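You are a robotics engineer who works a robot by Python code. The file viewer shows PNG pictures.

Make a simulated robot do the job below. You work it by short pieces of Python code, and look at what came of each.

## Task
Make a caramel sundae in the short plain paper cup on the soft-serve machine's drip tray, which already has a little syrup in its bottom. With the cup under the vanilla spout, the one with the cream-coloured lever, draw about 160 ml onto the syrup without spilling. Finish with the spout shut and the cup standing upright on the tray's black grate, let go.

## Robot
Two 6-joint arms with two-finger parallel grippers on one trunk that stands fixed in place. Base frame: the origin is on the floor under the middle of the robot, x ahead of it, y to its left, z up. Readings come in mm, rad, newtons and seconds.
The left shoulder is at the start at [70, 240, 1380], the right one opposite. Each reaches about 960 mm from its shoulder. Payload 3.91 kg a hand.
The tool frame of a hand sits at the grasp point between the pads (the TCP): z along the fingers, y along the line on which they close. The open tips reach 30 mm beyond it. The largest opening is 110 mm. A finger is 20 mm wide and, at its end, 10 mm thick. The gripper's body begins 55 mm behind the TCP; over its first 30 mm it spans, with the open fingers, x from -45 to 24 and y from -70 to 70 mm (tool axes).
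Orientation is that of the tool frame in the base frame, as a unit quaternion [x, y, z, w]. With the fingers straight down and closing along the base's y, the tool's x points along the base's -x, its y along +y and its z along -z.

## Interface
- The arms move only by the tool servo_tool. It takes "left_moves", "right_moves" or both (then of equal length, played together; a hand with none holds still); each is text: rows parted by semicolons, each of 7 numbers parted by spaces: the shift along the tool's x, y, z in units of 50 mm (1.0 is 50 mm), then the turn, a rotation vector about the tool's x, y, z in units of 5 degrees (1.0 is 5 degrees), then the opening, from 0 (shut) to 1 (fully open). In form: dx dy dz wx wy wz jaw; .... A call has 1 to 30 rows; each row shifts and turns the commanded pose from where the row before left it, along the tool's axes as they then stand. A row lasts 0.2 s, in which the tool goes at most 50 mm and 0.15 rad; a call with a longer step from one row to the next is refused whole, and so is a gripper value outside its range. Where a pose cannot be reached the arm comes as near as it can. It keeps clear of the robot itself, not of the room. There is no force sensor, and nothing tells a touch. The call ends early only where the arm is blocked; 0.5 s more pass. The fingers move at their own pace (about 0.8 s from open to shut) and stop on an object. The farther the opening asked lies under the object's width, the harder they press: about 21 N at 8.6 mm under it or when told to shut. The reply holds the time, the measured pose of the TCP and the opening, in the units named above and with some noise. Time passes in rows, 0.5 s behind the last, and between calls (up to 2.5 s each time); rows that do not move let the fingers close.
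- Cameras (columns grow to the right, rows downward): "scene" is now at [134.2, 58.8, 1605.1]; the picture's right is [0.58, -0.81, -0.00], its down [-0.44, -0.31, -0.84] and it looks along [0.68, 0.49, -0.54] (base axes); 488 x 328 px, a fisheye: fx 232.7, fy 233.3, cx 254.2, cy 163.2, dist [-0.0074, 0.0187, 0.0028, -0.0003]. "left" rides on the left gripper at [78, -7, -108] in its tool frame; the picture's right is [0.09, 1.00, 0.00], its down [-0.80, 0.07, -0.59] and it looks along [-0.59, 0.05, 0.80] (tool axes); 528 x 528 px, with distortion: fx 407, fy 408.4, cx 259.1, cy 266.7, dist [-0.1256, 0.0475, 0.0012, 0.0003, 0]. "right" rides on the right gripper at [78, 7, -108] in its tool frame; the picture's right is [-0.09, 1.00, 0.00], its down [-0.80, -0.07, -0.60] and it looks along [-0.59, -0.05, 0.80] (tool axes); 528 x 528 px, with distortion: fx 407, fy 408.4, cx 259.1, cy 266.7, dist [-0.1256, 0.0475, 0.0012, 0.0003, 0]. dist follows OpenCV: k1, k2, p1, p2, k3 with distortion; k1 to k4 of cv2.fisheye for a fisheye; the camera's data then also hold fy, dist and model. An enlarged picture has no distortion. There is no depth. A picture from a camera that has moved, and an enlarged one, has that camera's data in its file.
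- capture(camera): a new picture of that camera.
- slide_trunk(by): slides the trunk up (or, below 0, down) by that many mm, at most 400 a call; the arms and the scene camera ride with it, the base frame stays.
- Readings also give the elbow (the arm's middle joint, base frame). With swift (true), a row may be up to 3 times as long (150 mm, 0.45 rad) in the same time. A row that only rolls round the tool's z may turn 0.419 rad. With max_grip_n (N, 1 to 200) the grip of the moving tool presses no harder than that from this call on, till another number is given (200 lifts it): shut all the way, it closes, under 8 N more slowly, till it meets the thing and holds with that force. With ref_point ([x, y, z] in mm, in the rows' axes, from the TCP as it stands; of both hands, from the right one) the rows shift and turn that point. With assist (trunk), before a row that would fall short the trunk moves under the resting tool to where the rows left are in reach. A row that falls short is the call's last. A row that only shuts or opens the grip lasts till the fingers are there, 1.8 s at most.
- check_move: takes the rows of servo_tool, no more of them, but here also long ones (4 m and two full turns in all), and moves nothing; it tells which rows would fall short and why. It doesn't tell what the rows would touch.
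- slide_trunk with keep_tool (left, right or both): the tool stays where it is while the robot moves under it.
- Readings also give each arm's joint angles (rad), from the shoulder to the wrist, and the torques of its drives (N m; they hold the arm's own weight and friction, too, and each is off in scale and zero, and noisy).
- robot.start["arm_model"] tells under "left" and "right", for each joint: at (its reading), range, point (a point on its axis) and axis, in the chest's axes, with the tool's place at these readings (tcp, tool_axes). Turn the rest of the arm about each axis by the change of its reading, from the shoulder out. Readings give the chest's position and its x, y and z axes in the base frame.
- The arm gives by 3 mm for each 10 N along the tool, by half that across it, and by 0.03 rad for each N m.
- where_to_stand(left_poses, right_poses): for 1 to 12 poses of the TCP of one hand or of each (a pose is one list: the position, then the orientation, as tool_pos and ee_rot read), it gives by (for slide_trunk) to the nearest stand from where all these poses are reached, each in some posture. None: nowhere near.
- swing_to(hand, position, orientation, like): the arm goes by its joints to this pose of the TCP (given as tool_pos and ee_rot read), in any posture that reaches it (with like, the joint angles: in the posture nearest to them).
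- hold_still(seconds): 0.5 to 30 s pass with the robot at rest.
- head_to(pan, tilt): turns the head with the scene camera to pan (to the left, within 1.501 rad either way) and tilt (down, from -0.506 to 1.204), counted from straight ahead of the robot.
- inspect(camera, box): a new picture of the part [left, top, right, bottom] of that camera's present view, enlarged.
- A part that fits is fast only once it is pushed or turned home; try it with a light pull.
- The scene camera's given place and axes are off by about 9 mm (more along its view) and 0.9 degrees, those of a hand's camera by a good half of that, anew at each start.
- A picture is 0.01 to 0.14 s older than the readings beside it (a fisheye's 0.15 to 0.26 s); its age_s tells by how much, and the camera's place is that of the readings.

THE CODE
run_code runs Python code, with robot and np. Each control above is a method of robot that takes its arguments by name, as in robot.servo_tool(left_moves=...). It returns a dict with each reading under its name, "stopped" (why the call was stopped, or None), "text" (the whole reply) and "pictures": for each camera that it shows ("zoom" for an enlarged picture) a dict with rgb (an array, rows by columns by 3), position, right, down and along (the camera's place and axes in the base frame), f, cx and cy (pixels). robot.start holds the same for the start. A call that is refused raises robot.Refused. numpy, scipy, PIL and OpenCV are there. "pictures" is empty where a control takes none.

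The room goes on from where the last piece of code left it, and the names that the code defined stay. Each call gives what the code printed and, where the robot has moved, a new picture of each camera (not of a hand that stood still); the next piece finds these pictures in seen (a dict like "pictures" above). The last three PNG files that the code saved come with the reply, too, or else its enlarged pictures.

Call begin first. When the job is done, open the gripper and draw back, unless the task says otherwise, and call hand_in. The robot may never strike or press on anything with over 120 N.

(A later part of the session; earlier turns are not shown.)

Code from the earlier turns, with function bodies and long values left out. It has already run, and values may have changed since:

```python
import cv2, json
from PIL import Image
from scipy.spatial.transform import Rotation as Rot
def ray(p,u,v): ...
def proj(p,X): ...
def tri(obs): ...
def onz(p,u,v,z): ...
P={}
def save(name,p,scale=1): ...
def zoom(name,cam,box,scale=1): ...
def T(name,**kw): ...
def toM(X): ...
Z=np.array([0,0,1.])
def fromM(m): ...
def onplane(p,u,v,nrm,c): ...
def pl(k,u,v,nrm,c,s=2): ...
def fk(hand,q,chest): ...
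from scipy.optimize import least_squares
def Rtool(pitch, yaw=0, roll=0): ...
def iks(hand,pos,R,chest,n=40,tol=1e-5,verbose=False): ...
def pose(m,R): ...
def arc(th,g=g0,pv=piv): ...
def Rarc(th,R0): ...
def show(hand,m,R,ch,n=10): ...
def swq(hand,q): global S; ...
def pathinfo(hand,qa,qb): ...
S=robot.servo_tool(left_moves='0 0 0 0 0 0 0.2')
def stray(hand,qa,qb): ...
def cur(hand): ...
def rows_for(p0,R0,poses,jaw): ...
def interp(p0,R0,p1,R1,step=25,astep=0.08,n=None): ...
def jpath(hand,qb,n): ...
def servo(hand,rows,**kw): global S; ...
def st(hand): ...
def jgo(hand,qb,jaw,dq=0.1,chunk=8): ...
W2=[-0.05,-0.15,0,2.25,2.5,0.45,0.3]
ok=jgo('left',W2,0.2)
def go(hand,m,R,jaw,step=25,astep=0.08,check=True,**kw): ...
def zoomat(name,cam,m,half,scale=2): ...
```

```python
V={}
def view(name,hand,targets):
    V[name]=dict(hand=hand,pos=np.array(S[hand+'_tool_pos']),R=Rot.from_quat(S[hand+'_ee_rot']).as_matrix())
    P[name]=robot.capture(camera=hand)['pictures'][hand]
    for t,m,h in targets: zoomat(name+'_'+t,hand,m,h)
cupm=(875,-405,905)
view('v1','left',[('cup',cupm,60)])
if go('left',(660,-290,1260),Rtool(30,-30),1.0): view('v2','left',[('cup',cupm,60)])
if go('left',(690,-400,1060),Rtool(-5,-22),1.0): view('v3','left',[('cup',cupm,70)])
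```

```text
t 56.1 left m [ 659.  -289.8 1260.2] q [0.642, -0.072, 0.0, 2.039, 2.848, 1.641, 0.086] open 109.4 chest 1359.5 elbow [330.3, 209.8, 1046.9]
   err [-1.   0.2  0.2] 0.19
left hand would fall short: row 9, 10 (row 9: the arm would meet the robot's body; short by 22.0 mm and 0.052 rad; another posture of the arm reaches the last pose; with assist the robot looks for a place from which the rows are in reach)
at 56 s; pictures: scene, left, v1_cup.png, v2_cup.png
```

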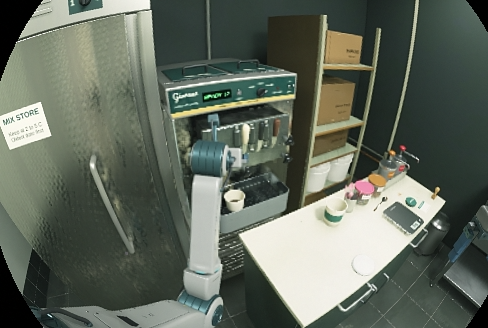

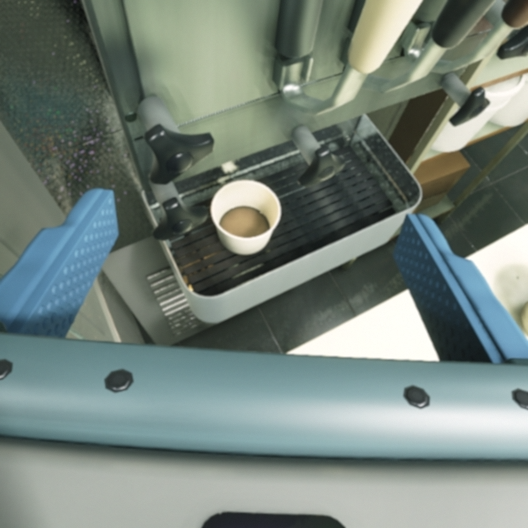

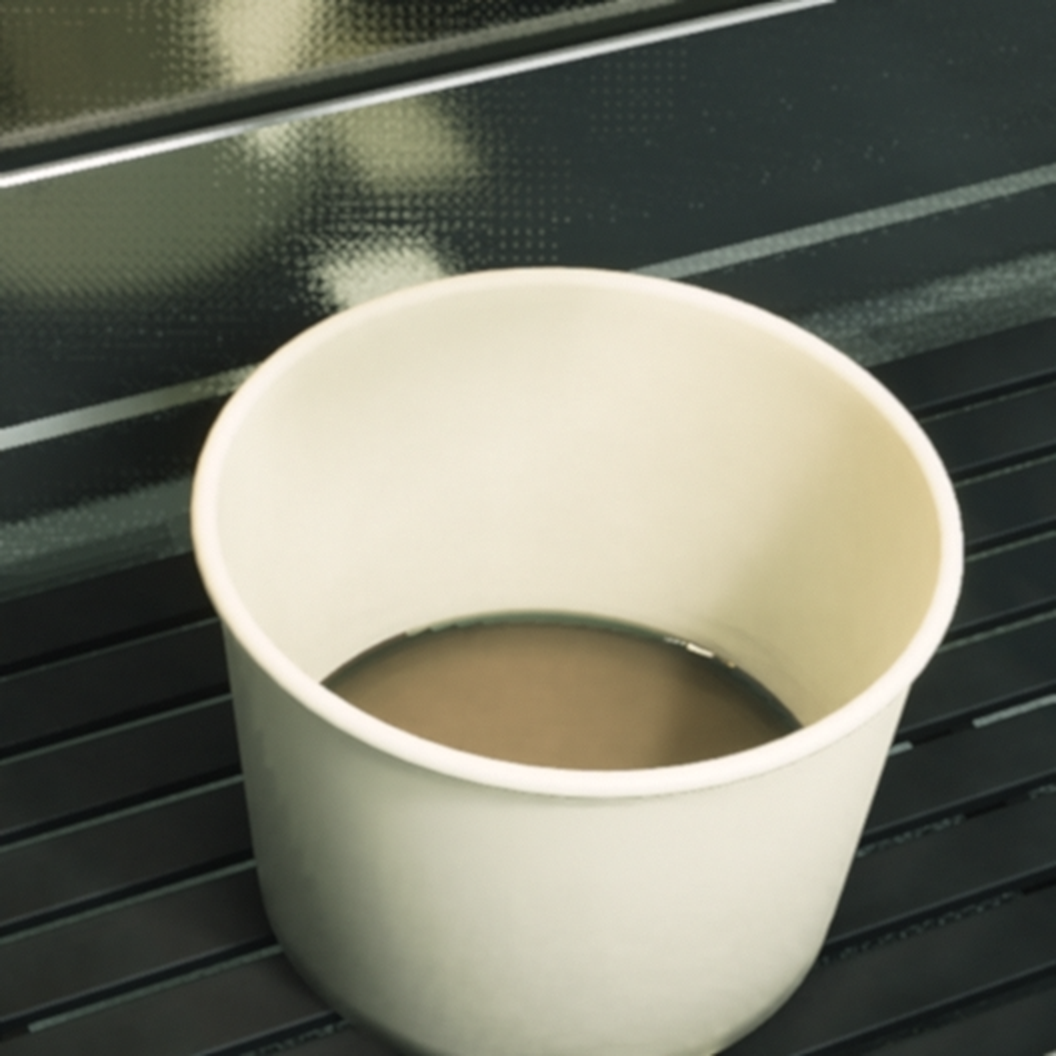

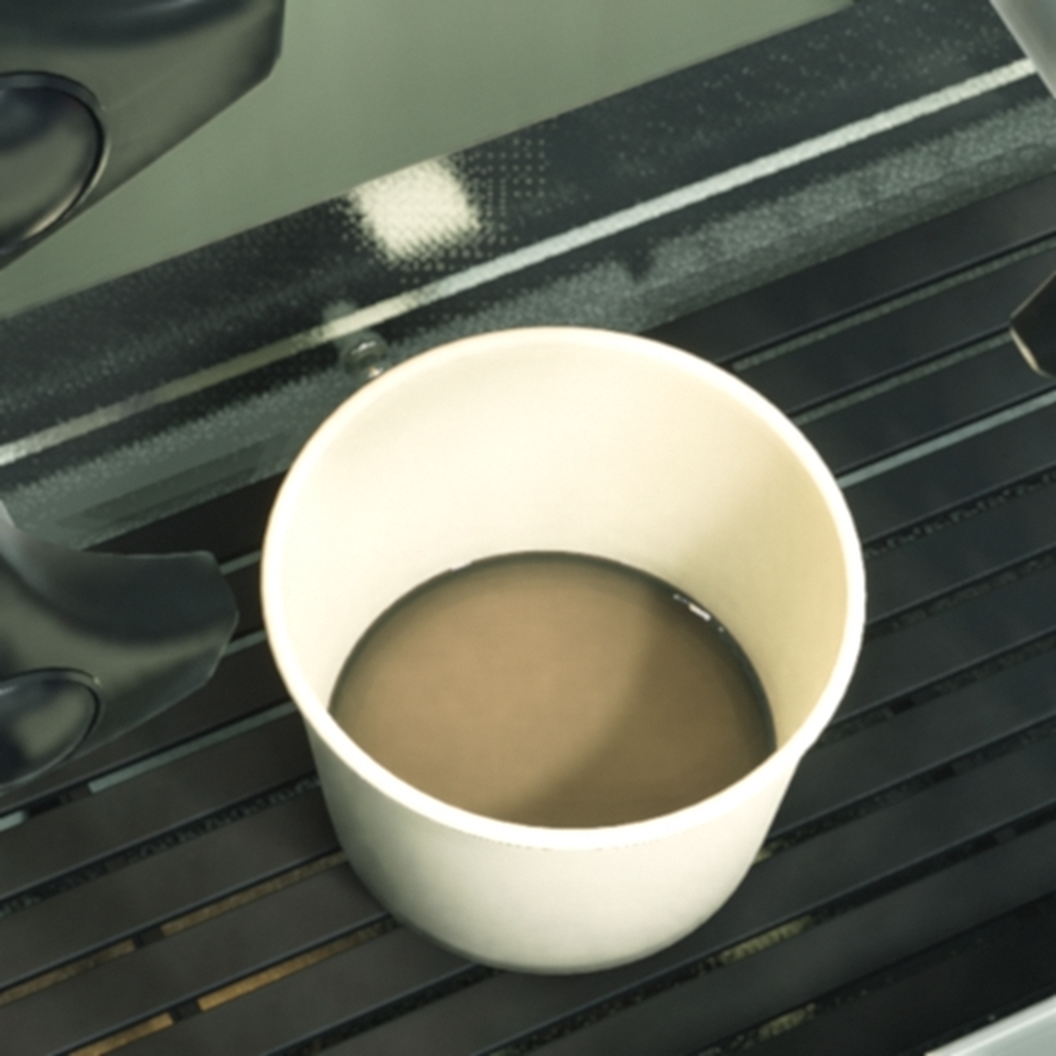

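```python
go('left',(650,-320,1180),Rtool(0,-22),1.0)
S=robot.slide_trunk(by=-100,keep_tool='left');st('left')
if go('left',(680,-400,1130),Rtool(0,-25),1.0): view('v3','left',[('cup',cupm,70)]);save('v3full',P['v3'],2)
if go('left',(670,-290,1060),Rtool(-25,-25),1.0): view('v4','left',[('sp',(867,-440,1070),90)])
```

```text
left hand would fall short: row 5, 6, 7 (row 5: the arm would meet the robot's body; short by 3.0 mm and 0.017 rad; the last pose is in reach with the trunk moved by -200.0 mm; with assist the robot looks for a place from which the rows are in reach)
t 58.3 left m [ 659.4 -289.7 1261.1] q [0.881, -0.072, 0.0, 2.004, 2.833, 1.84, 0.038] open 109.4 chest 1259.4 elbow [395.8, 210.3, 1016.8]
left hand would fall short: row 7 (row 7: the arm would meet the robot's body; short by 19.0 mm and 0.052 rad; the last pose is in reach with the trunk moved by -50.0 mm; with assist the robot looks for a place from which the rows are in reach)
t 62.0 left m [ 671.1 -290.6 1059.8] q [0.209, -0.077, 0.0, 1.744, 1.227, 0.311, 1.698] open 109.4 chest 1259.8 elbow [173.2, 210.3, 864.2]
   err [ 1.1 -0.6 -0.2] 0.26
at 62 s; pictures: scene, right, left, v4_sp.png
```

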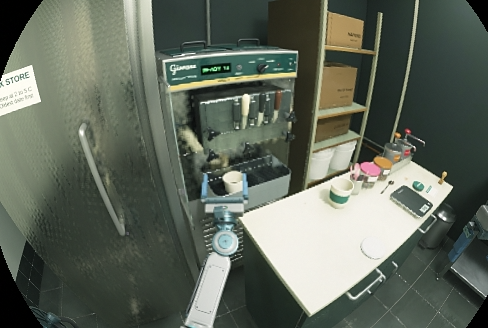

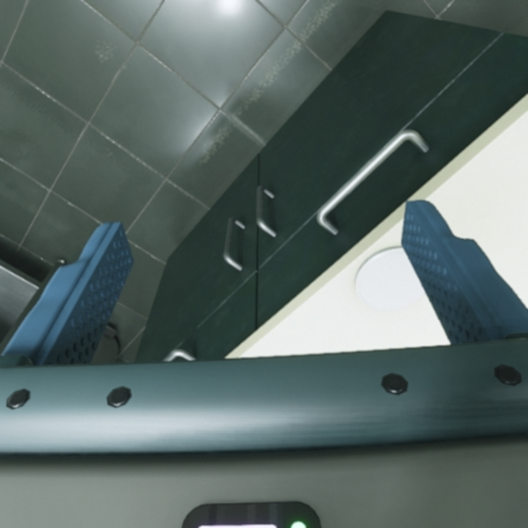

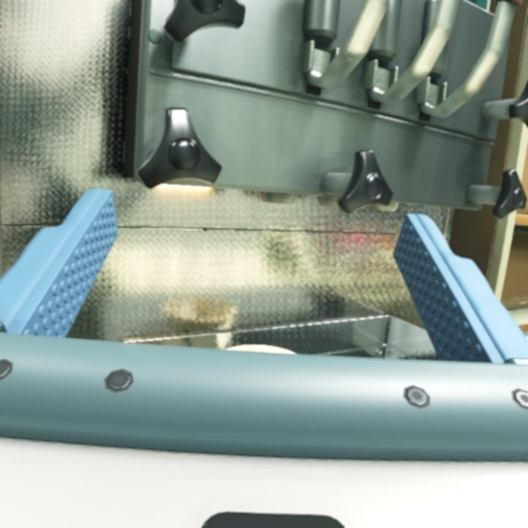

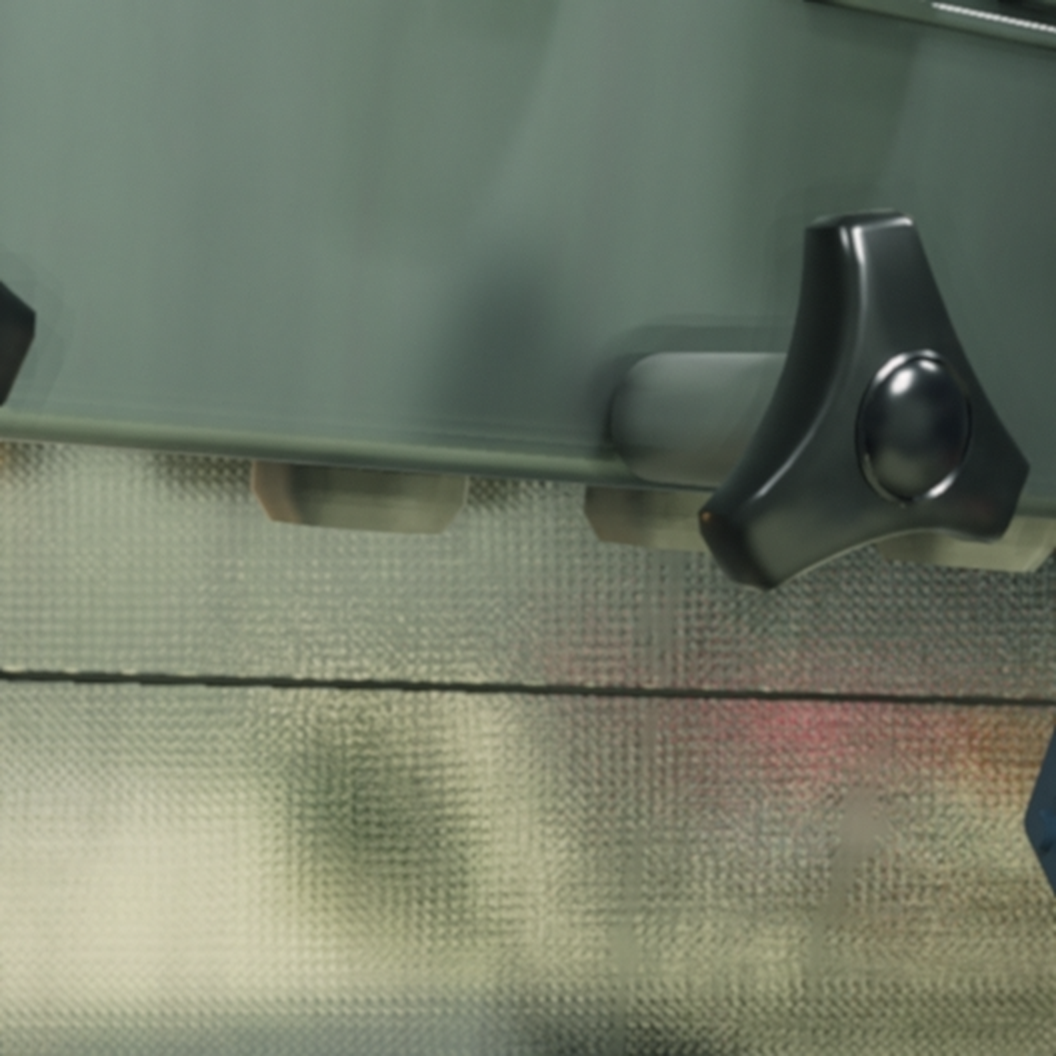

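```python
for k in ['v1','v2','v4']: save(k+'_full',P[k],2)
```

```text
at 62 s; pictures: v1_full.png, v2_full.png, v4_full.png
```

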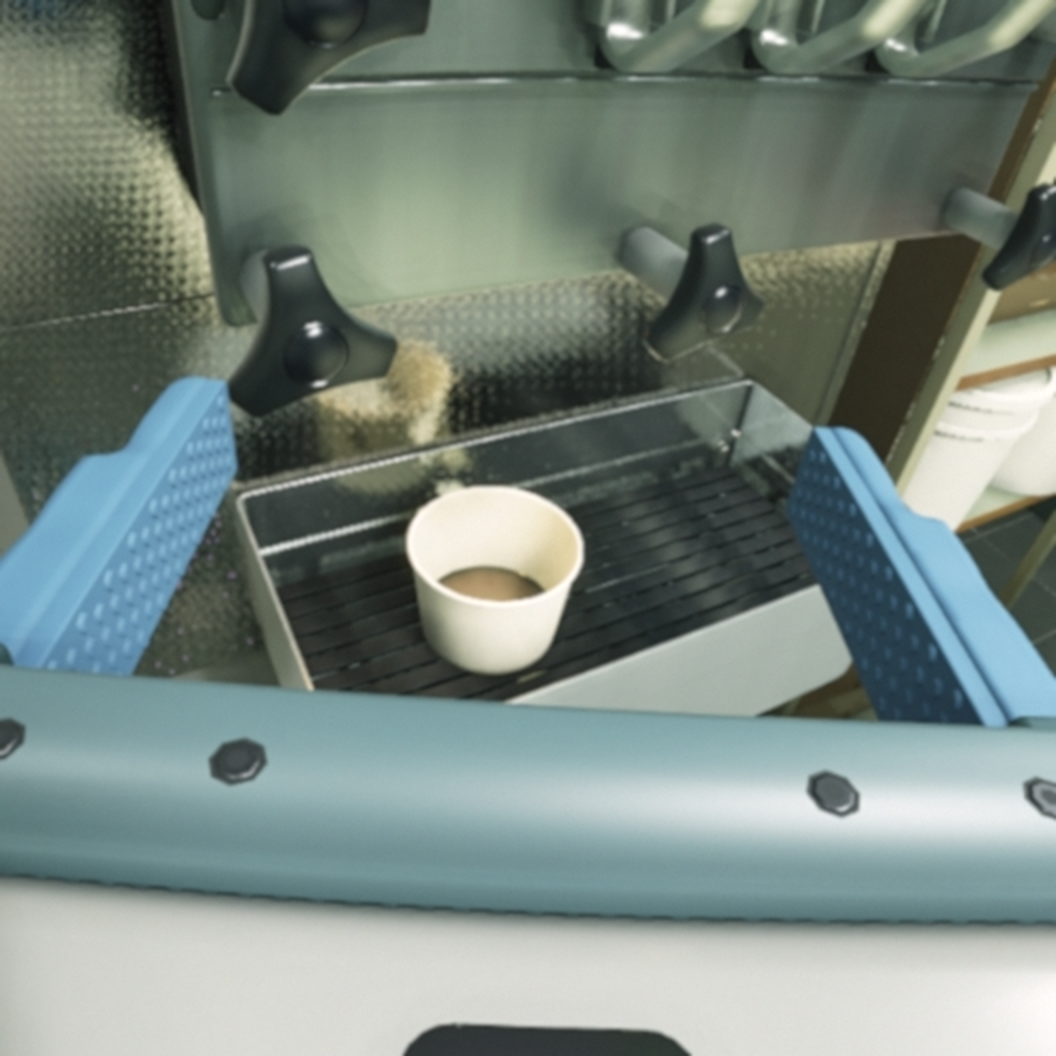

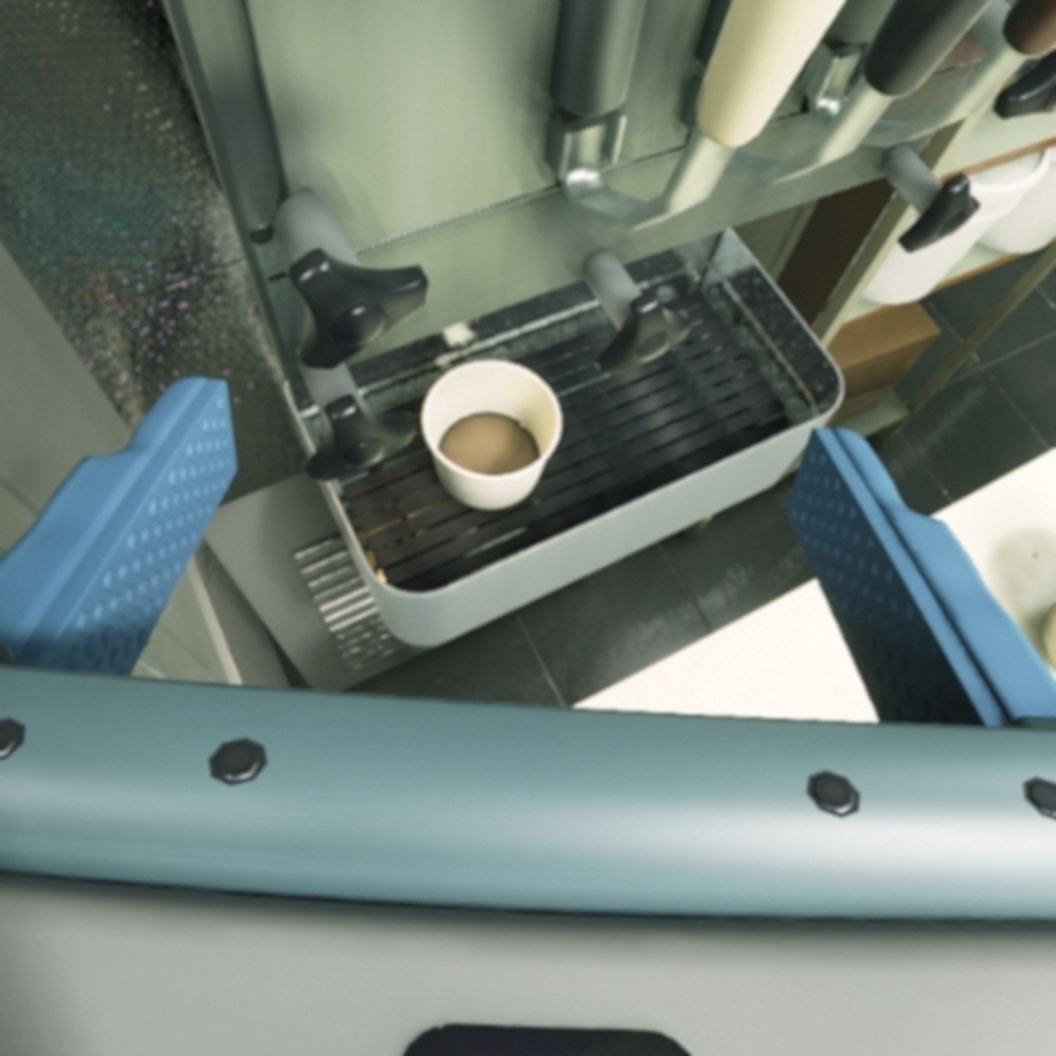

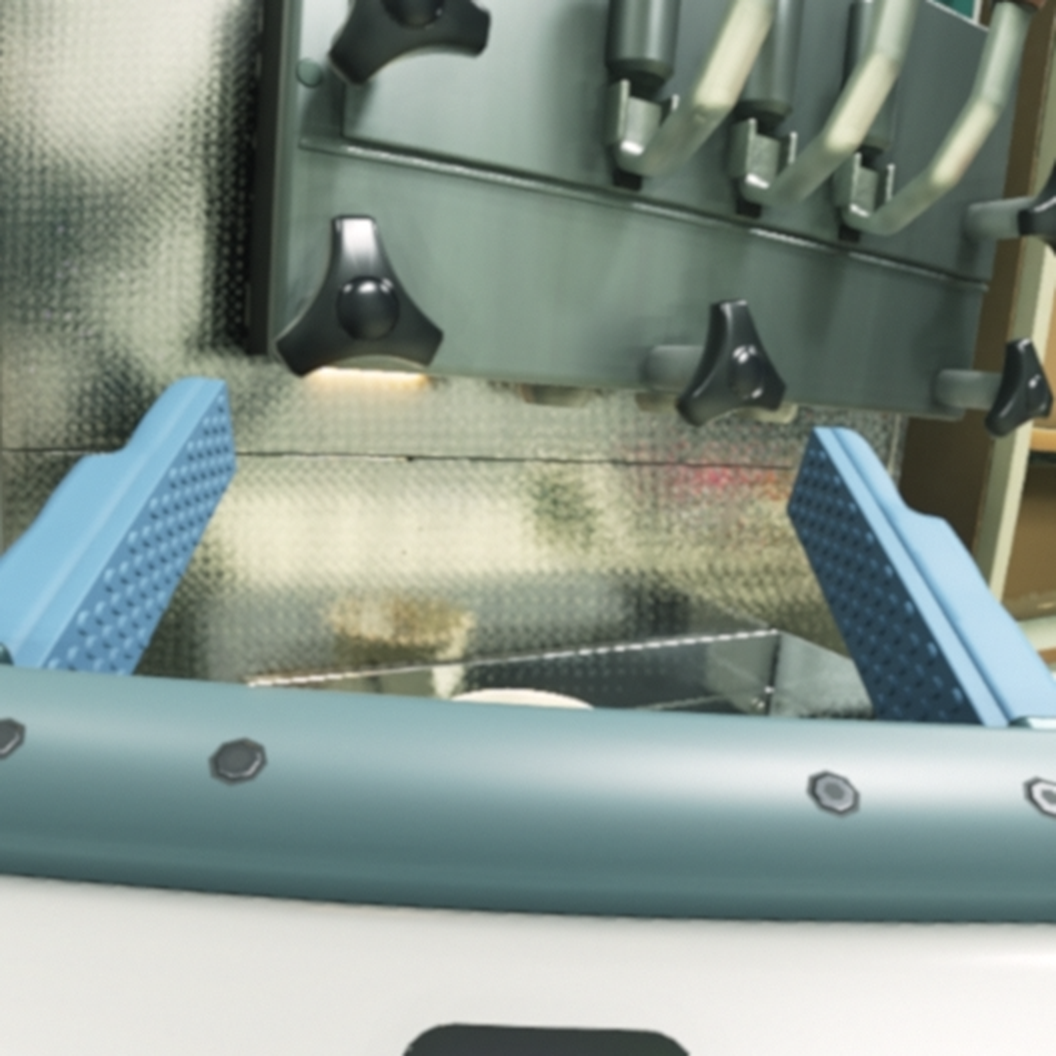

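```python
save('l_a_full',P['l_a'],2)
zoomat('v4_piv','left',(822,-440,1175),90)
```

```text
at 62 s; pictures: l_a_full.png, v4_piv.png
```

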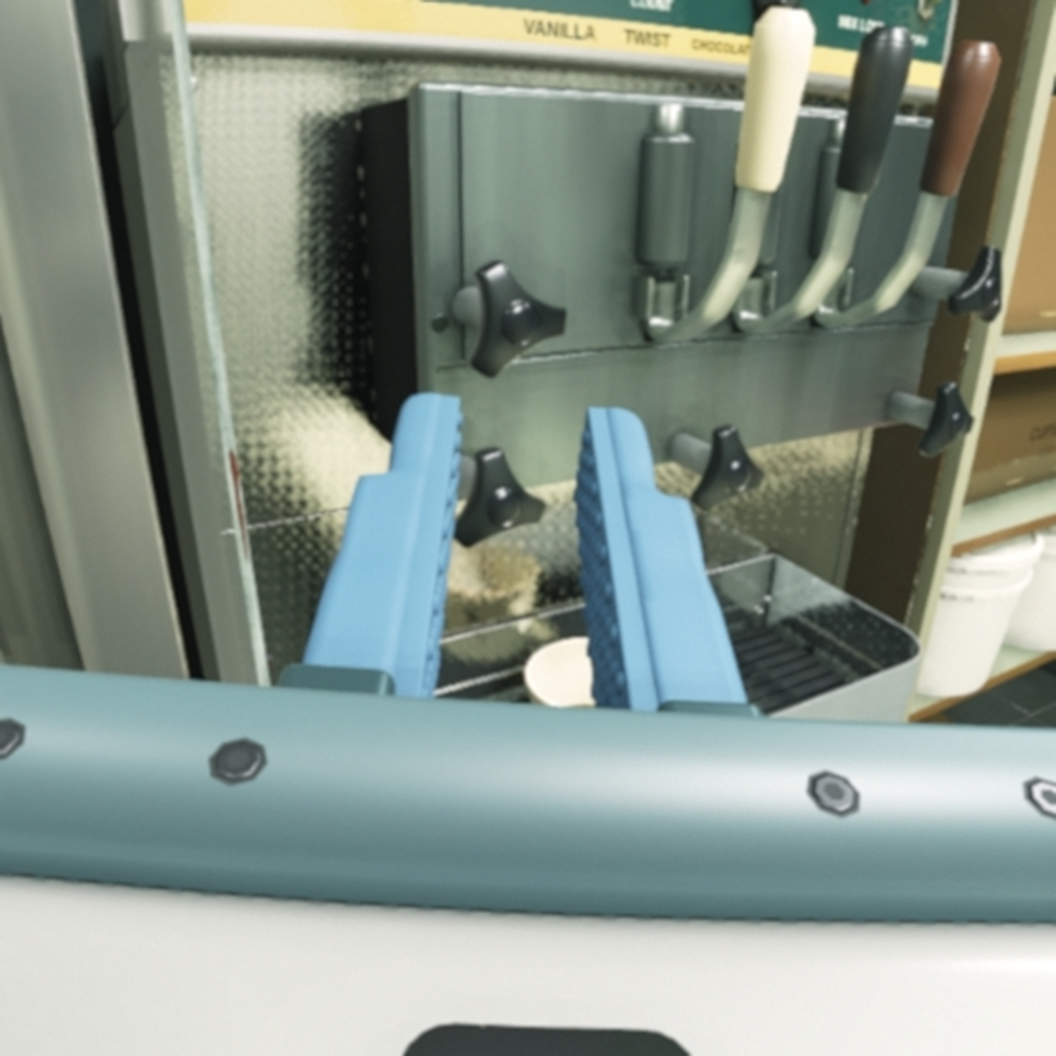

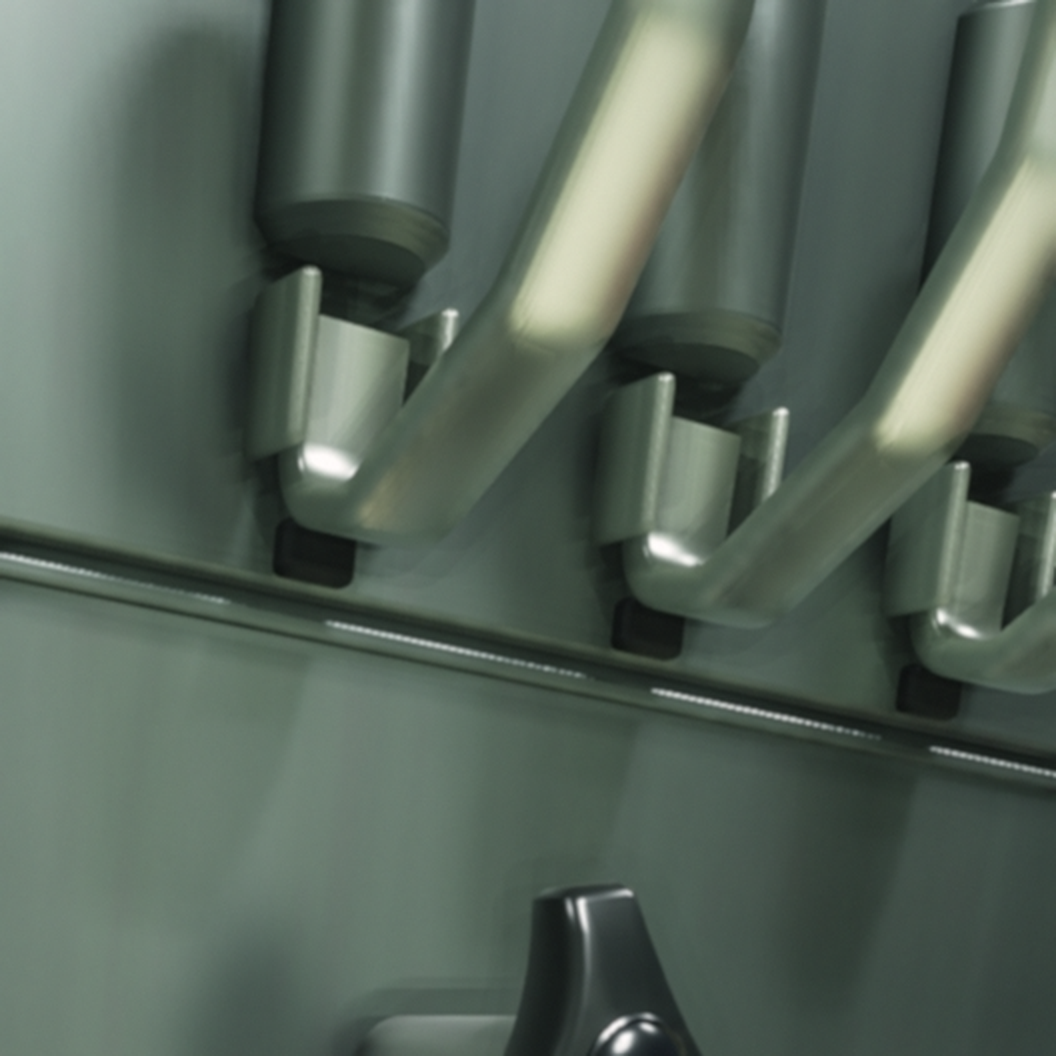

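```python
obs={
'knobUL':dict(z2=(287,459),z3=(289,349),z4=(281,260),l_a=(519,324),v2=(359,327)),
'knobLL':dict(z2=(284,596),z3=(282,520),z4=(265,447),v1=(315,354),v4=(367,307),l_a=(505,513),v2=(363,452)),
'knobLM':dict(z2=(522,531),z3=(542,488),z4=(543,467),v1=(724,308),v4_sp=(915,428),l_a=(737,475)),
'knobLR':dict(z2=(803,438),z3=(830,428),z4=(843,464),v4=(1033,397),l_a=(955,423)),
'vtop':dict(z2=(504,203),z3=(520,73),z4=(520,5),la=(586,44)),
'vbot':dict(z2=(497,327),z3=(513,222),z4=(512,155),la=(494,482),v2=(722,130)),
'tbot':dict(z2=(609,300),z3=(624,213),z4=(623,170),la=(722,480),v2=(888,80)),
'cbot':dict(z2=(711,275),z3=(727,205),z4=(727,183),la=(920,479)),
'vpis':dict(z2=(438,208),z3=(453,130),z4=(453,111),la=(303,288)),
'clevL':dict(lb=(297,358),v4_piv=(311,268),v2=(562,127),z4=(437,271),z3=(441,294)),
'clevR':dict(lb=(503,343),v4_piv=(450,310),v2=(624,116)),
'trayBL':dict(z2=(206,670),z3=(196,711),z4=(162,781),v1=(240,497),v4=(248,683)),
'trayBR':dict(z2=(678,521),z3=(699,598),z4=(711,735),v1=(751,381),v4=(780,632),l_a=(775,556),v2=(730,229)),
'stud':dict(z2=(223,427),z3=(225,345),z4=(216,293),l_a=(441,323),v4=(310,73),v2=(261,235)),
'spout':dict(z4b=(192,416),v4_sp=(358,528)),
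}
def camof(k): return 'scene' if k[0] in 'zs' else ('right' if k[0]=='r' else 'left')
def corr(p,e):
    B=np.stack([p['right'],p['down'],p['along']],1);U,_,Vt=np.linalg.svd(B);B=U@Vt
    q=dict(p);q['position']=np.array(p['position'])+B@e[:3];B2=B@Rot.from_rotvec(e[3:]).as_matrix()
    q['right'],q['down'],q['along']=B2.T;return q,B
def camray(p,u,v):
    q=dict(p);q['right'],q['down'],q['along']=np.eye(3);return ray(q,u,v)[1]
def cupcontour(k,thr=110):
    g=cv2.GaussianBlur(P[k]['rgb'][...,0].astype(np.float32),(0,0),0.8);m=(g>thr).astype(np.uint8)
    m=cv2.morphologyEx(m,cv2.MORPH_OPEN,np.ones((9,9),np.uint8))
    cs,_=cv2.findContours(m,cv2.RETR_EXTERNAL,cv2.CHAIN_APPROX_NONE);c=max(cs,key=cv2.contourArea)[:,0].astype(float)
    return c
CC={k:cupcontour(k,t)[::10] for k,t in [('lc',120),('v1_cup',125),('v2_cup',140)]}
ims=[]
for k,c in CC.items():
    im=P[k]['rgb'].copy()
    for u,v in c: cv2.circle(im,(int(u),int(v)),1,(255,0,0),-1)
    ims.append(im)
Image.fromarray(np.hstack(ims)).save('cc.png')
```

```text
at 62 s; pictures: cc.png
```

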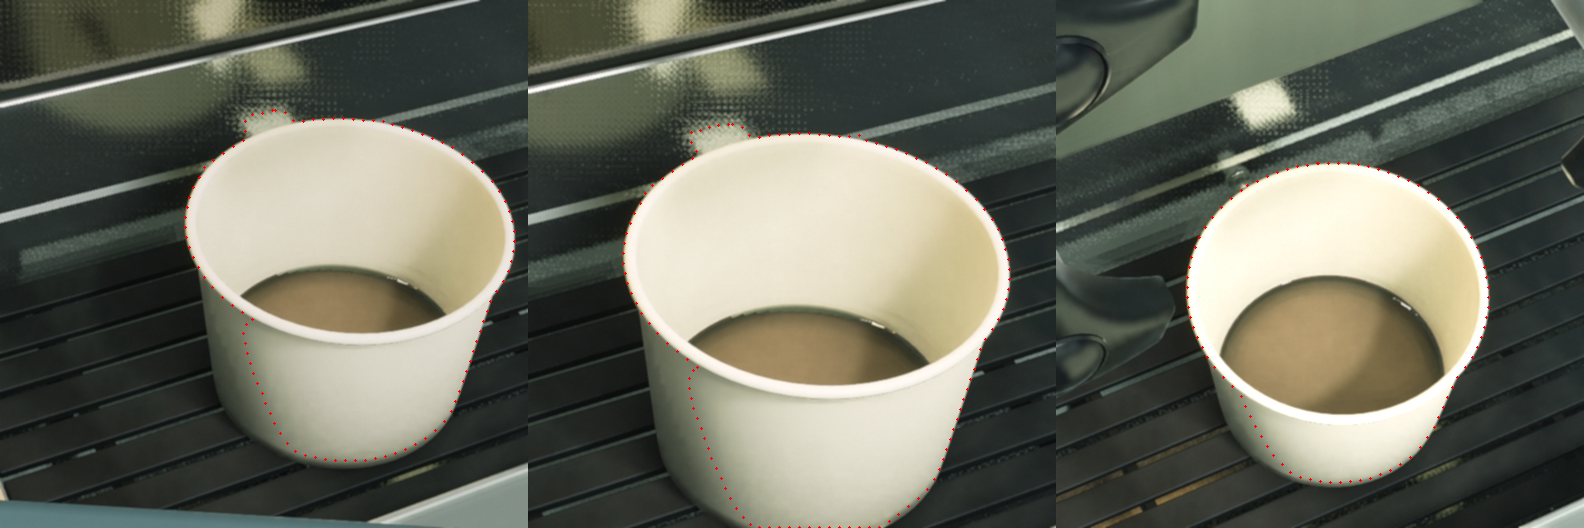

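```python
curv={'lc':dict(ro=[(370,445),(700,236),(1030,480),(720,689)],ri=[(482,593),(600,648),(720,666),(820,657),(892,629)],sy=[(482,591),(560,548),(680,530),(800,557),(892,628)],side=[(402,570),(420,700),(435,785),(978,612),(940,735),(910,815)],bot=[(700,938),(550,908),(470,850),(820,905),(880,860)]),
'v1_cup':dict(ro=[(191,512),(550,266),(963,550),(600,797)],ri=[(319,684),(600,771),(804,727)],sy=[(319,683),(410,632),(545,609),(690,638),(804,726)],side=[(228,650),(245,790),(260,890),(905,697),(860,845),(825,942)]),
'v2_cup':dict(ro=[(261,585),(555,326),(866,595),(570,848)],ri=[(329,709),(570,829),(776,751)],sy=[(329,708),(370,630),(455,568),(545,550),(690,596),(760,680),(776,750)],bot=[(555,975),(400,918),(700,932)],side=[(310,730),(333,825),(795,770),(765,845)]),
'z2':dict(ro=[(348,697),(494,691),(421,646),(421,742)]),'z3':dict(ro=[(348,733),(508,729),(430,692),(428,771)]),'z4':dict(ro=[(328,792),(502,788),(415,771),(415,808)])}
for k,c in CC.items():
    c=c[(c[:,1]<c[np.argmax(c[:,0]),1]+30)]
    if k!='v2_cup': c=c[~((c[:,0]>(225 if k=='lc' else 150))&(c[:,0]<(300 if k=='lc' else 225)))]
    curv[k]['ro']+= [tuple(x*2+0.5) for x in c[::2]]
OB=[(n,k,camray(P[k],(u-.5)/2,(v-.5)/2)) for n,d in obs.items() for k,(u,v) in d.items()]
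CB={k:{t:np.array([camray(P[k],(u-.5)/2,(v-.5)/2) for u,v in l]) for t,l in d.items()} for k,d in curv.items()}
names=list(obs);X0=np.array([tri([(P[k],(u-.5)/2,(v-.5)/2) for k,(u,v) in obs[n].items()])[0] for n in names])
def circ_dist(o,D,c,r):
    # signed distance between rays and a level circle (+ outside)
    t=(c[2]-o[2])/D[:,2];H=o+D*t[:,None]-c;rr=np.linalg.norm(H,axis=1);e=H/rr[:,None]
    tg=np.cross(Z,e);nn=np.cross(D,tg);nn/=np.linalg.norm(nn,axis=1)[:,None]
    return (rr-r)*np.abs((nn*e).sum(1))
def side_dist(o,D,cx,cy,zt,rt,k):
    zs=np.linspace(zt-75,zt,76);t=(zs[None]-o[2])/D[:,2:3]
    x=o[0]+D[:,0:1]*t-cx;y=o[1]+D[:,1:2]*t-cy
    return (np.hypot(x,y)-(rt-k*(zt-zs))[None]).min(1)
keys=sorted(set([k for _,k,_ in OB])|set(CB))
grp={'la':'l_a','lb':'l_a','lc':'v1','v1_cup':'v1','v2_cup':'v2','v4_sp':'v4','v4_piv':'v4','z4b':'z4'}
G=sorted(set(grp.get(k,k) for k in keys))
def unpack(x):
    return dict(scene=x[:6],left=x[6:12]),x[12:21],x[21:21+3*len(names)].reshape(-1,3),x[21+3*len(names):].reshape(-1,6)
def cams(E,gv):
    out={}
    for k in keys:
        q,_=corr(P[k],E[camof(k)]+gv[G.index(grp.get(k,k))]);out[k]=(q['position'],np.stack([q['right'],q['down'],q['along']],1))
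    return out
def res(x):
    E,cp,X,gv=unpack(x);C=cams(E,gv);r=[]
    for n,k,d in OB:
        o,B=C[k];v=B.T@(X[names.index(n)]-o);r+=list(np.cross(v,d)/1.0)
    cx,cy,zt,Rr,tb,rw,kk,zs,zb=cp
    for k,dd in CB.items():
        o,B=C[k];w=1/0.3 if k[0]!='z' else 1/0.6
        for t,D in dd.items():
            D=D@B.T
            if t=='ro': r+=list(w*(circ_dist(o,D,np.array([cx,cy,zt]),Rr)-tb))
            if t=='ri': r+=list(w*(circ_dist(o,D,np.array([cx,cy,zt]),Rr)+tb))
            if t=='sy': r+=list(w*circ_dist(o,D,np.array([cx,cy,zs]),rw-0.6-kk*(zt-zs)))
            if t=='bot': r+=list(w*circ_dist(o,D,np.array([cx,cy,zb]),rw-kk*(zt-zb)))
            if t=='side': r+=list(w*side_dist(o,D,cx,cy,zt,rw,kk))
    r+=list(E['scene']/np.array([6,6,9,.012,.012,.012]))+list(E['left']/np.array([3,3,5,.007,.007,.007]))
    r+=list((gv/np.array([.6,.6,.6,.002,.002,.002])).ravel())
    return np.array(r)
c0=fromM([875,-400,926])
x0=np.r_[np.zeros(12),c0,44,1.3,43,0.12,880,865,X0.ravel(),np.zeros(6*len(G))]
sol=least_squares(res,x0,loss='soft_l1',x_scale='jac')
E,cp,X,gv=unpack(sol.x);print(sol.cost,len(sol.fun),np.abs(sol.fun).max());print(E)
cov=np.linalg.inv(sol.jac.T@sol.jac);print('cup',toM(cp[:3]),cp[3:],'sd',np.sqrt(np.diag(cov))[12:21])
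for n,x in zip(names,X): print(n,toM(x).round(1))
```

```text
49.949697864565536 419 3.6729497469962666
{'scene': array([ 2.012, -4.214,  9.206, -0.005,  0.018, -0.   ]), 'left': array([-0.557, -1.916,  4.026,  0.006, -0.004,  0.001])}
cup [ 859.042 -399.474  929.254] [ 43.32    1.462  42.749   0.101 877.843 869.324] sd [1.914 3.091 2.551 0.336 0.081 0.395 0.005 2.896 2.958]
knobUL [ 770.9 -298.8 1181.3]
knobLL [ 775.6 -293.4 1100. ]
knobLM [ 775.6 -429.1 1093.6]
knobLR [ 778.4 -612.7 1098.3]
vtop [ 744.7 -401.9 1301.3]
vbot [ 753.  -401.5 1234.3]
tbot [ 753.5 -461.7 1234.4]
cbot [ 753.1 -520.8 1234.4]
vpis [ 817.4 -401.9 1270.2]
clevL [ 813.4 -392.1 1190.4]
clevR [ 811.6 -414.2 1190.6]
trayBL [ 940.9 -289.4  930.5]
trayBR [ 938.2 -636.6  931.4]
stud [ 825.5 -285.6 1173.6]
spout [ 855.9 -400.  1074.2]
at 62 s; pictures: none, as the robot has not moved
```

```python
EC=dict(E);EC['right']=np.zeros(6);CUP=cp.copy()
def vol(z,cp=CUP):
    r=lambda z: cp[5]-0.6-cp[6]*(cp[2]-z)
    r0,r1=r(cp[7]),r(z);return np.pi/3*(z-cp[7])*(r0*r0+r0*r1+r1*r1)/1000
print([(z,round(vol(z))) for z in range(880,932,4)])
piv=np.array([820,-402,1183.]);g0=np.array([748.5,-401.7,1272.])
ch=np.array(S['chest position']);print(ch)
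for yaw in [0,-10,-20]:
  for pit in [10,25]:
    R0=Rtool(pit,yaw)
    ps=[(g0-70*toM(R0[:,2]),R0)]+[(arc(t,g0,piv),Rarc(t,R0)) for t in [0,15,30,45]]
    print(yaw,pit,robot.where_to_stand(left_poses=[pose(*a) for a in ps])['text'])
    for a in ps:
        qs=[q for q in iks('left',fromM(a[0]),a[1],ch,5) if q[1]<1]
        if qs:
            q=qs[0].copy()
            if q[5]<0: q[5]*=-1;q[4]=(q[4]+2*np.pi)%(2*np.pi)-np.pi;q[6]=(q[6]+2*np.pi)%(2*np.pi)-np.pi
            print('    ',q.round(2),toM(fk('left',qs[0],ch)[2][3]).round())
```

```text
[(880, 9), (884, 27), (888, 45), (892, 63), (896, 82), (900, 101), (904, 120), (908, 140), (912, 161), (916, 181), (920, 203), (924, 224), (928, 246)]
[   3.8   -1.  1259.8]
0 10 by: 0.0
   none; best 0.12125132677662877 [ 0.867 -0.374  0.     1.764 -0.907 -1.278  3.002] [-0.171  0.037  0.059  0.261  0.225 -0.3  ]
   none; best 0.1602480416173287 [ 0.922 -0.203  0.     1.638 -0.74  -1.263  3.002] [-0.173  0.025  0.071  0.312  0.275 -0.335]
   none; best 0.15575164171716385 [ 0.772 -0.235  0.     1.732 -0.74  -0.976  3.002] [-0.16   0.011  0.085  0.288  0.301 -0.324]
     [ 0.73 -0.3   0.    1.39  1.37  0.78  1.11] [ 331. -163.  983.]
     [ 0.68 -0.25  0.    1.29  0.88  0.78  1.61] [ 334. -141.  964.]
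0 25 by: 0.0
   none; best 0.13015972142017598 [ 1.012 -0.338  0.     1.666 -0.909 -1.57   3.002] [-0.19   0.051  0.047  0.287  0.204 -0.309]
   none; best 0.17142228984161317 [ 1.016 -0.197  0.     1.563 -0.748 -1.511  3.002] [-0.192  0.041  0.063  0.331  0.246 -0.361]
   none; best 0.15729808682676646 [ 0.858 -0.251  0.     1.694 -0.777 -1.247  3.002] [-0.176  0.024  0.077  0.3    0.269 -0.338]
     [ 0.78 -0.33  0.    1.44  1.71  0.95  0.8 ] [ 331. -179. 1000.]
     [ 0.69 -0.31  0.    1.39  1.31  0.78  1.19] [ 318. -155.  971.]
-10 10 by: 0.0
   none; best 0.3142920175235741 [ 0.851  0.14   0.     1.828 -2.862  1.308  0.116] [-0.02   0.261 -0.003 -0.152 -0.008 -0.733]
     [ 0.95 -0.22  0.    1.47  2.25  1.18  0.44] [ 396. -184. 1046.]
   none; best 0.09097849107619647 [ 0.763 -0.198  0.     1.728 -0.609 -0.934  3.002] [-0.111 -0.003  0.058  0.252  0.205 -0.246]
     [ 0.68 -0.27  0.    1.5   1.62  0.62  0.88] [ 331. -146.  967.]
     [ 0.62 -0.22  0.    1.4   0.96  0.55  1.51] [ 331. -122.  948.]
-10 25 by: 0.0
   none; best 0.6661682212315693 [-0.387  2.566  0.     2.036 -0.322 -0.509 -0.062] [-0.5    0.763 -0.092 -0.21  -0.215 -0.634]
   none; best 0.6557989975181538 [-0.508  2.566  0.     1.895 -0.429 -0.494  0.044] [-0.557  0.733 -0.065 -0.203 -0.208 -0.613]
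     [ 0.89 -0.26  0.    1.51  2.19  1.17  0.41] [ 371. -185. 1029.]
   none; best 0.08426430041851836 [ 0.704 -0.238  0.     1.751 -0.667 -0.911  3.002] [-0.111  0.001  0.063  0.222  0.204 -0.247]
     [ 0.64 -0.28  0.    1.49  1.52  0.62  0.94] [ 317. -140.  957.]
-20 10 by: 0.0
   none; best 0.1881206277414891 [ 0.838  0.14   0.     1.848 -2.862  1.299  0.078] [-0.014  0.203 -0.002 -0.108 -0.005 -0.569]
   none; best 0.06720130815960343 [ 0.902 -0.118  0.     1.653 -0.417 -1.195  3.002] [-0.077 -0.004  0.03   0.27   0.117 -0.202]
     [ 0.77 -0.22  0.    1.61  2.32  0.83  0.31] [ 366. -152.  989.]
   none; best 0.035486412597655864 [ 0.634 -0.152  0.     1.72  -0.491 -0.56   3.002] [-0.055 -0.007  0.038  0.15   0.128 -0.166]
     [ 0.58 -0.18  0.    1.5   1.15  0.34  1.32] [ 336. -103.  935.]
-20 25 by: 0.0
   none; best 0.5163604154329422 [-0.395  2.566  0.     2.018 -0.454 -0.493 -0.008] [-0.454  0.679 -0.083 -0.187 -0.191 -0.536]
   none; best 0.15121615763062143 [ 1.008  0.148  0.     1.554 -2.862  1.446  0.173] [-0.027  0.167 -0.007 -0.23  -0.024 -0.469]
   none; best 0.1910637041640349 [ 0.834  0.139  0.     1.681 -2.862  1.13  -0.048] [-0.004  0.184 -0.007 -0.11  -0.027 -0.579]
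     [ 0.72 -0.26  0.    1.62  2.23  0.82  0.27] [ 342. -151.  976.]
     [ 0.61 -0.24  0.    1.58  1.86  0.51  0.57] [ 323. -124.  946.]
at 62 s; pictures: scene
```

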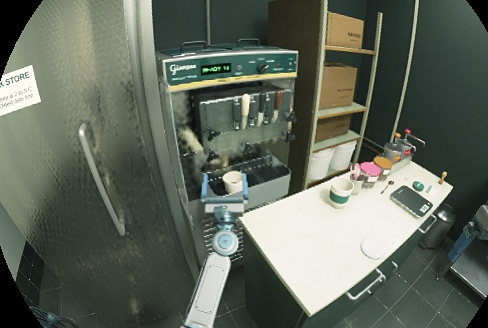

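```python
def ik1(hand,pos,R,q0,ch=None):
    ch=np.array(S['chest position']) if ch is None else ch
    idx=[0,1,3,4,5,6]
    def full(x): q=np.zeros(7);q[idx]=x;return q
    def f(x):
        p,RR,_=fk(hand,full(x),ch);return np.r_[(p-pos)/200,Rot.from_matrix(RR@R.T).as_rotvec()]
    s=least_squares(f,np.array(q0)[idx],method='lm');return full(s.x),s.cost
def simpath(hand,wps):
    p0,R0=cur(hand);q=np.array(S[hand+'_joint angles'])
    for m,R in wps:
        for p,RR in interp(p0,R0,fromM(m),R,30,0.1): q,c=ik1(hand,p,RR,q)
        p0,R0=fromM(m),R;print('  ',np.round(m),q.round(2),'%.1g'%c,'elbow',toM(fk(hand,q,np.array(S['chest position']))[2][3]).round())
st('right')
mr=toM([640,-330,1300]);Rr=Rtool(5,26)
simpath('right',[(mr,Rr)])
p0,R0=cur('right');print(robot.check_move(right_moves=';'.join(rows_for(p0,R0,interp(p0,R0,fromM(mr),Rr,25,0.1),1.0)))['text'])
```

```text
t 62.0 right m [  51.1 -587.5 1175. ] q [-0.255, 2.532, 0.0, 2.112, -0.789, 0.895, -2.754] open 109.9 chest 1259.8 elbow [174.9, -474.5, 1578.9]
   [ 219. -686. 1300.] [-0.62  2.48  0.    1.56  1.03  1.26 -2.19] 8e-31 elbow [-155. -544. 1511.]
every row is in reach
at 62 s; pictures: scene
```

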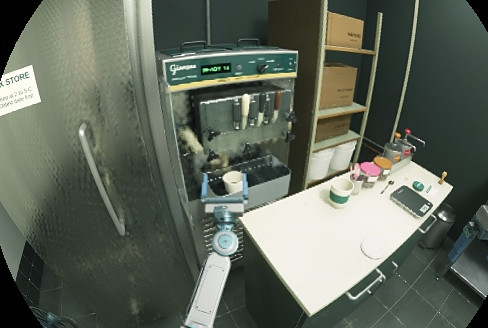

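```python
go('right',mr,Rr,1.0,25,0.1)
Rg=Rtool(12,-10)
pre=g0-80*toM(Rg[:,2]);print(pre)
servo('left',['0 0 0 0 0 0 0.42'])
simpath('left',[((670,-340,1200),Rtool(-5,-15)),(pre,Rg)])
if go('left',(670,-340,1200),Rtool(-5,-15),0.42): go('left',pre,Rg,0.42)
zoomat('r0','right',(859,-399,940),50)
```

```text
t 68.0 right m [ 217.9 -683.5 1301.2] q [-0.602, 2.468, 0.0, 1.578, 1.016, 1.248, -2.187] open 109.9 chest 1259.8 elbow [268.2, -494.8, 1514.2]
   err [-1.3  2.4  1.2] 0.28
[ 671.437 -388.112 1288.633]
   [ 670 -340 1200] [ 0.54 -0.31  0.    1.86  2.18  0.8   0.38] 3e-31 elbow [ 285. -124.  936.]
   [ 671. -388. 1289.] [ 0.9  -0.37  0.    1.67  2.15  1.28  0.31] 9e-31 elbow [ 333. -208. 1038.]
left hand would fall short: row 4, 5, 6 (row 4: the arm would meet the robot's body; short by 17.0 mm and 0.052 rad; the last pose is in reach with the trunk moved by -100.0 mm; with assist the robot looks for a place from which the rows are in reach)
at 69 s; pictures: scene, right, left, r0.png
```

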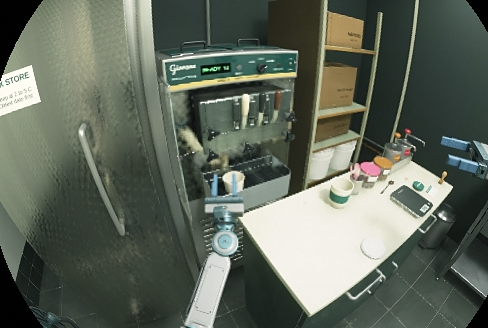

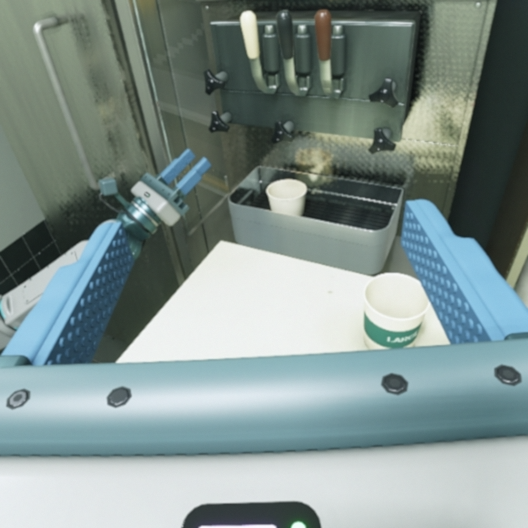

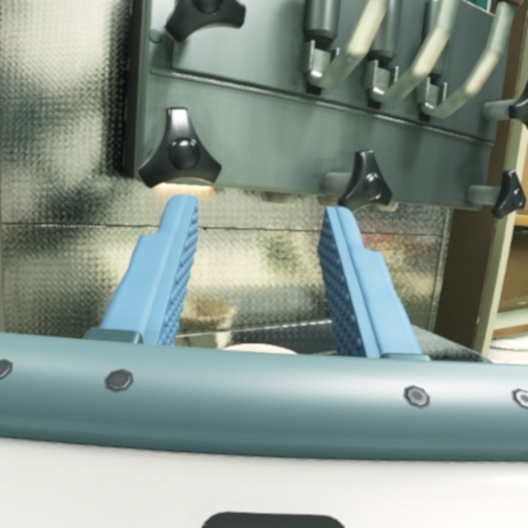

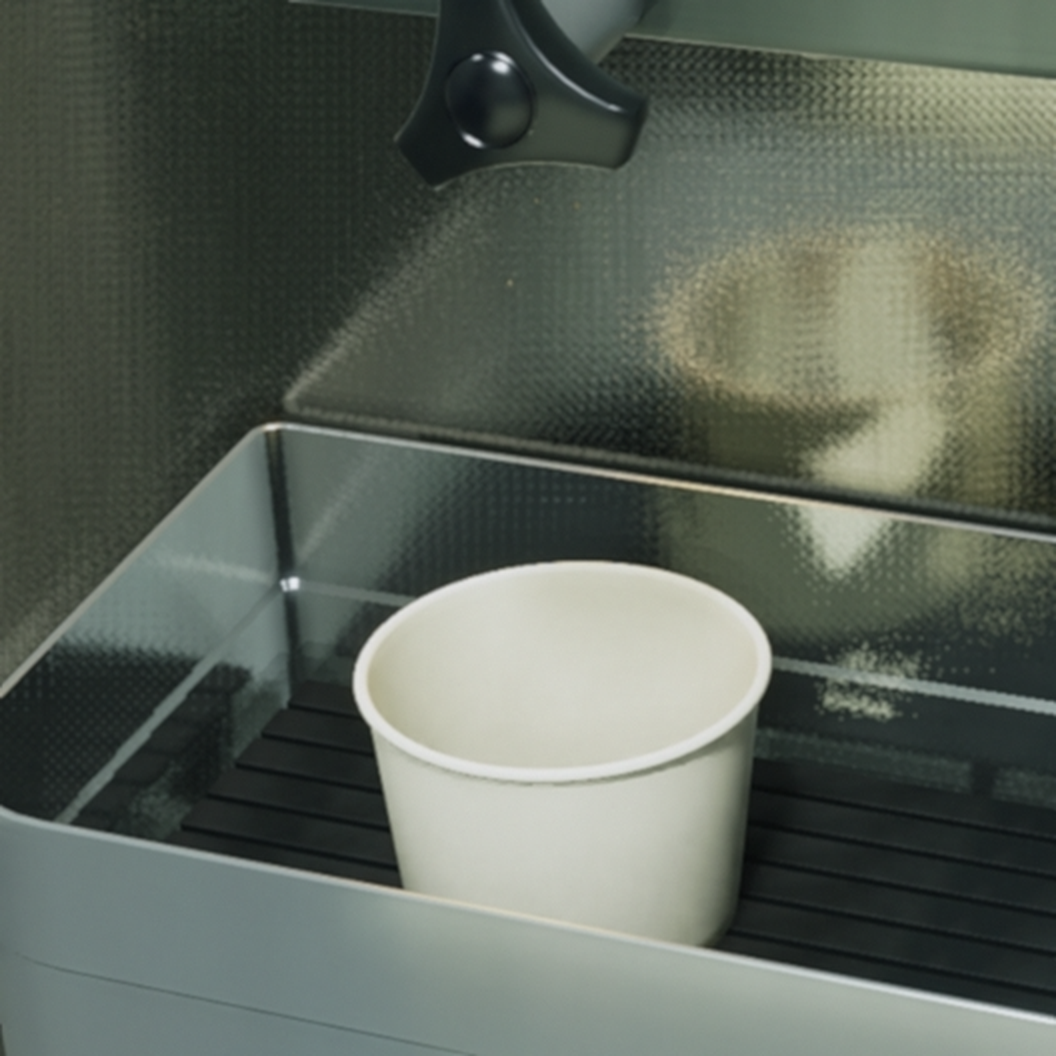

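```python
go('left',(665,-300,1240),Rtool(0,-22),0.42)
S=robot.slide_trunk(by=-60,keep_tool='left');st('left')
go('right',toM([640,-320,1440]),Rtool(12,25),1.0,25,0.1)
Rg=Rtool(12,-15);pre=g0-80*toM(Rg[:,2])
simpath('left',[(pre,Rg),(g0,Rg)]+[(arc(t,g0,piv),Rarc(t,Rg)) for t in (15,30,45)])
p0,R0=cur('left')
ps=interp(p0,R0,fromM(pre),Rg)+interp(fromM(pre),Rg,fromM(g0),Rg)+[(fromM(arc(t,g0,piv)),Rarc(t,Rg)) for t in range(5,61,5)]
print(len(ps),robot.check_move(left_moves=';'.join(rows_for(p0,R0,ps,0.42)))['text'])
go('left',pre,Rg,0.42)
zoomat('r0','right',(859,-399,940),50)
```

```text
t 71.4 left m [ 666.9 -301.5 1239.7] q [0.597, -0.204, 0.0, 2.039, 2.55, 1.059, 0.122] open 46.7 chest 1260.3 elbow [312.4, 155.5, 940.1]
   err [ 1.9 -1.5 -0.3] 0.3
t 72.9 left m [ 667.9 -301.9 1240.9] q [0.737, -0.204, 0.0, 2.033, 2.562, 1.182, 0.066] open 46.7 chest 1201.2 elbow [356.3, 155.2, 917.4]
right hand would fall short: row 6, 7, 8 (row 6: joint 2 at its end (1 is at the shoulder); short by 13.0 mm and 0.017 rad; another posture of the arm reaches the last pose; with assist the robot looks for a place from which the rows are in reach)
   [ 673. -381. 1289.] [ 1.01 -0.33  0.    1.69  2.3   1.37  0.19] 2e-30 elbow [ 366. -215. 1013.]
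   [ 748. -402. 1272.] [ 1.07 -0.19  0.    1.48  2.41  1.27  0.32] 1e-30 elbow [ 422. -192. 1025.]
   [ 728. -402. 1250.] [ 0.9  -0.24  0.    1.57  2.24  0.97  0.32] 1e-31 elbow [ 379. -182.  972.]
   [ 714. -402. 1224.] [ 0.76 -0.26  0.    1.58  1.99  0.65  0.48] 2e-30 elbow [ 350. -160.  930.]
   [ 707. -402. 1195.] [ 0.67 -0.22  0.    1.52  1.4   0.42  1.04] 1e-30 elbow [ 343. -133.  902.]
20 every row is in reach
t 74.9 left m [ 672.7 -382.1 1285.6] q [1.011, -0.33, 0.0, 1.696, 2.302, 1.379, 0.185] open 46.7 chest 1201.4 elbow [411.3, 108.1, 1012.3]
   err [-0.2 -0.7 -3. ] 0.48
at 75 s; pictures: scene, right, left, r0.png
```

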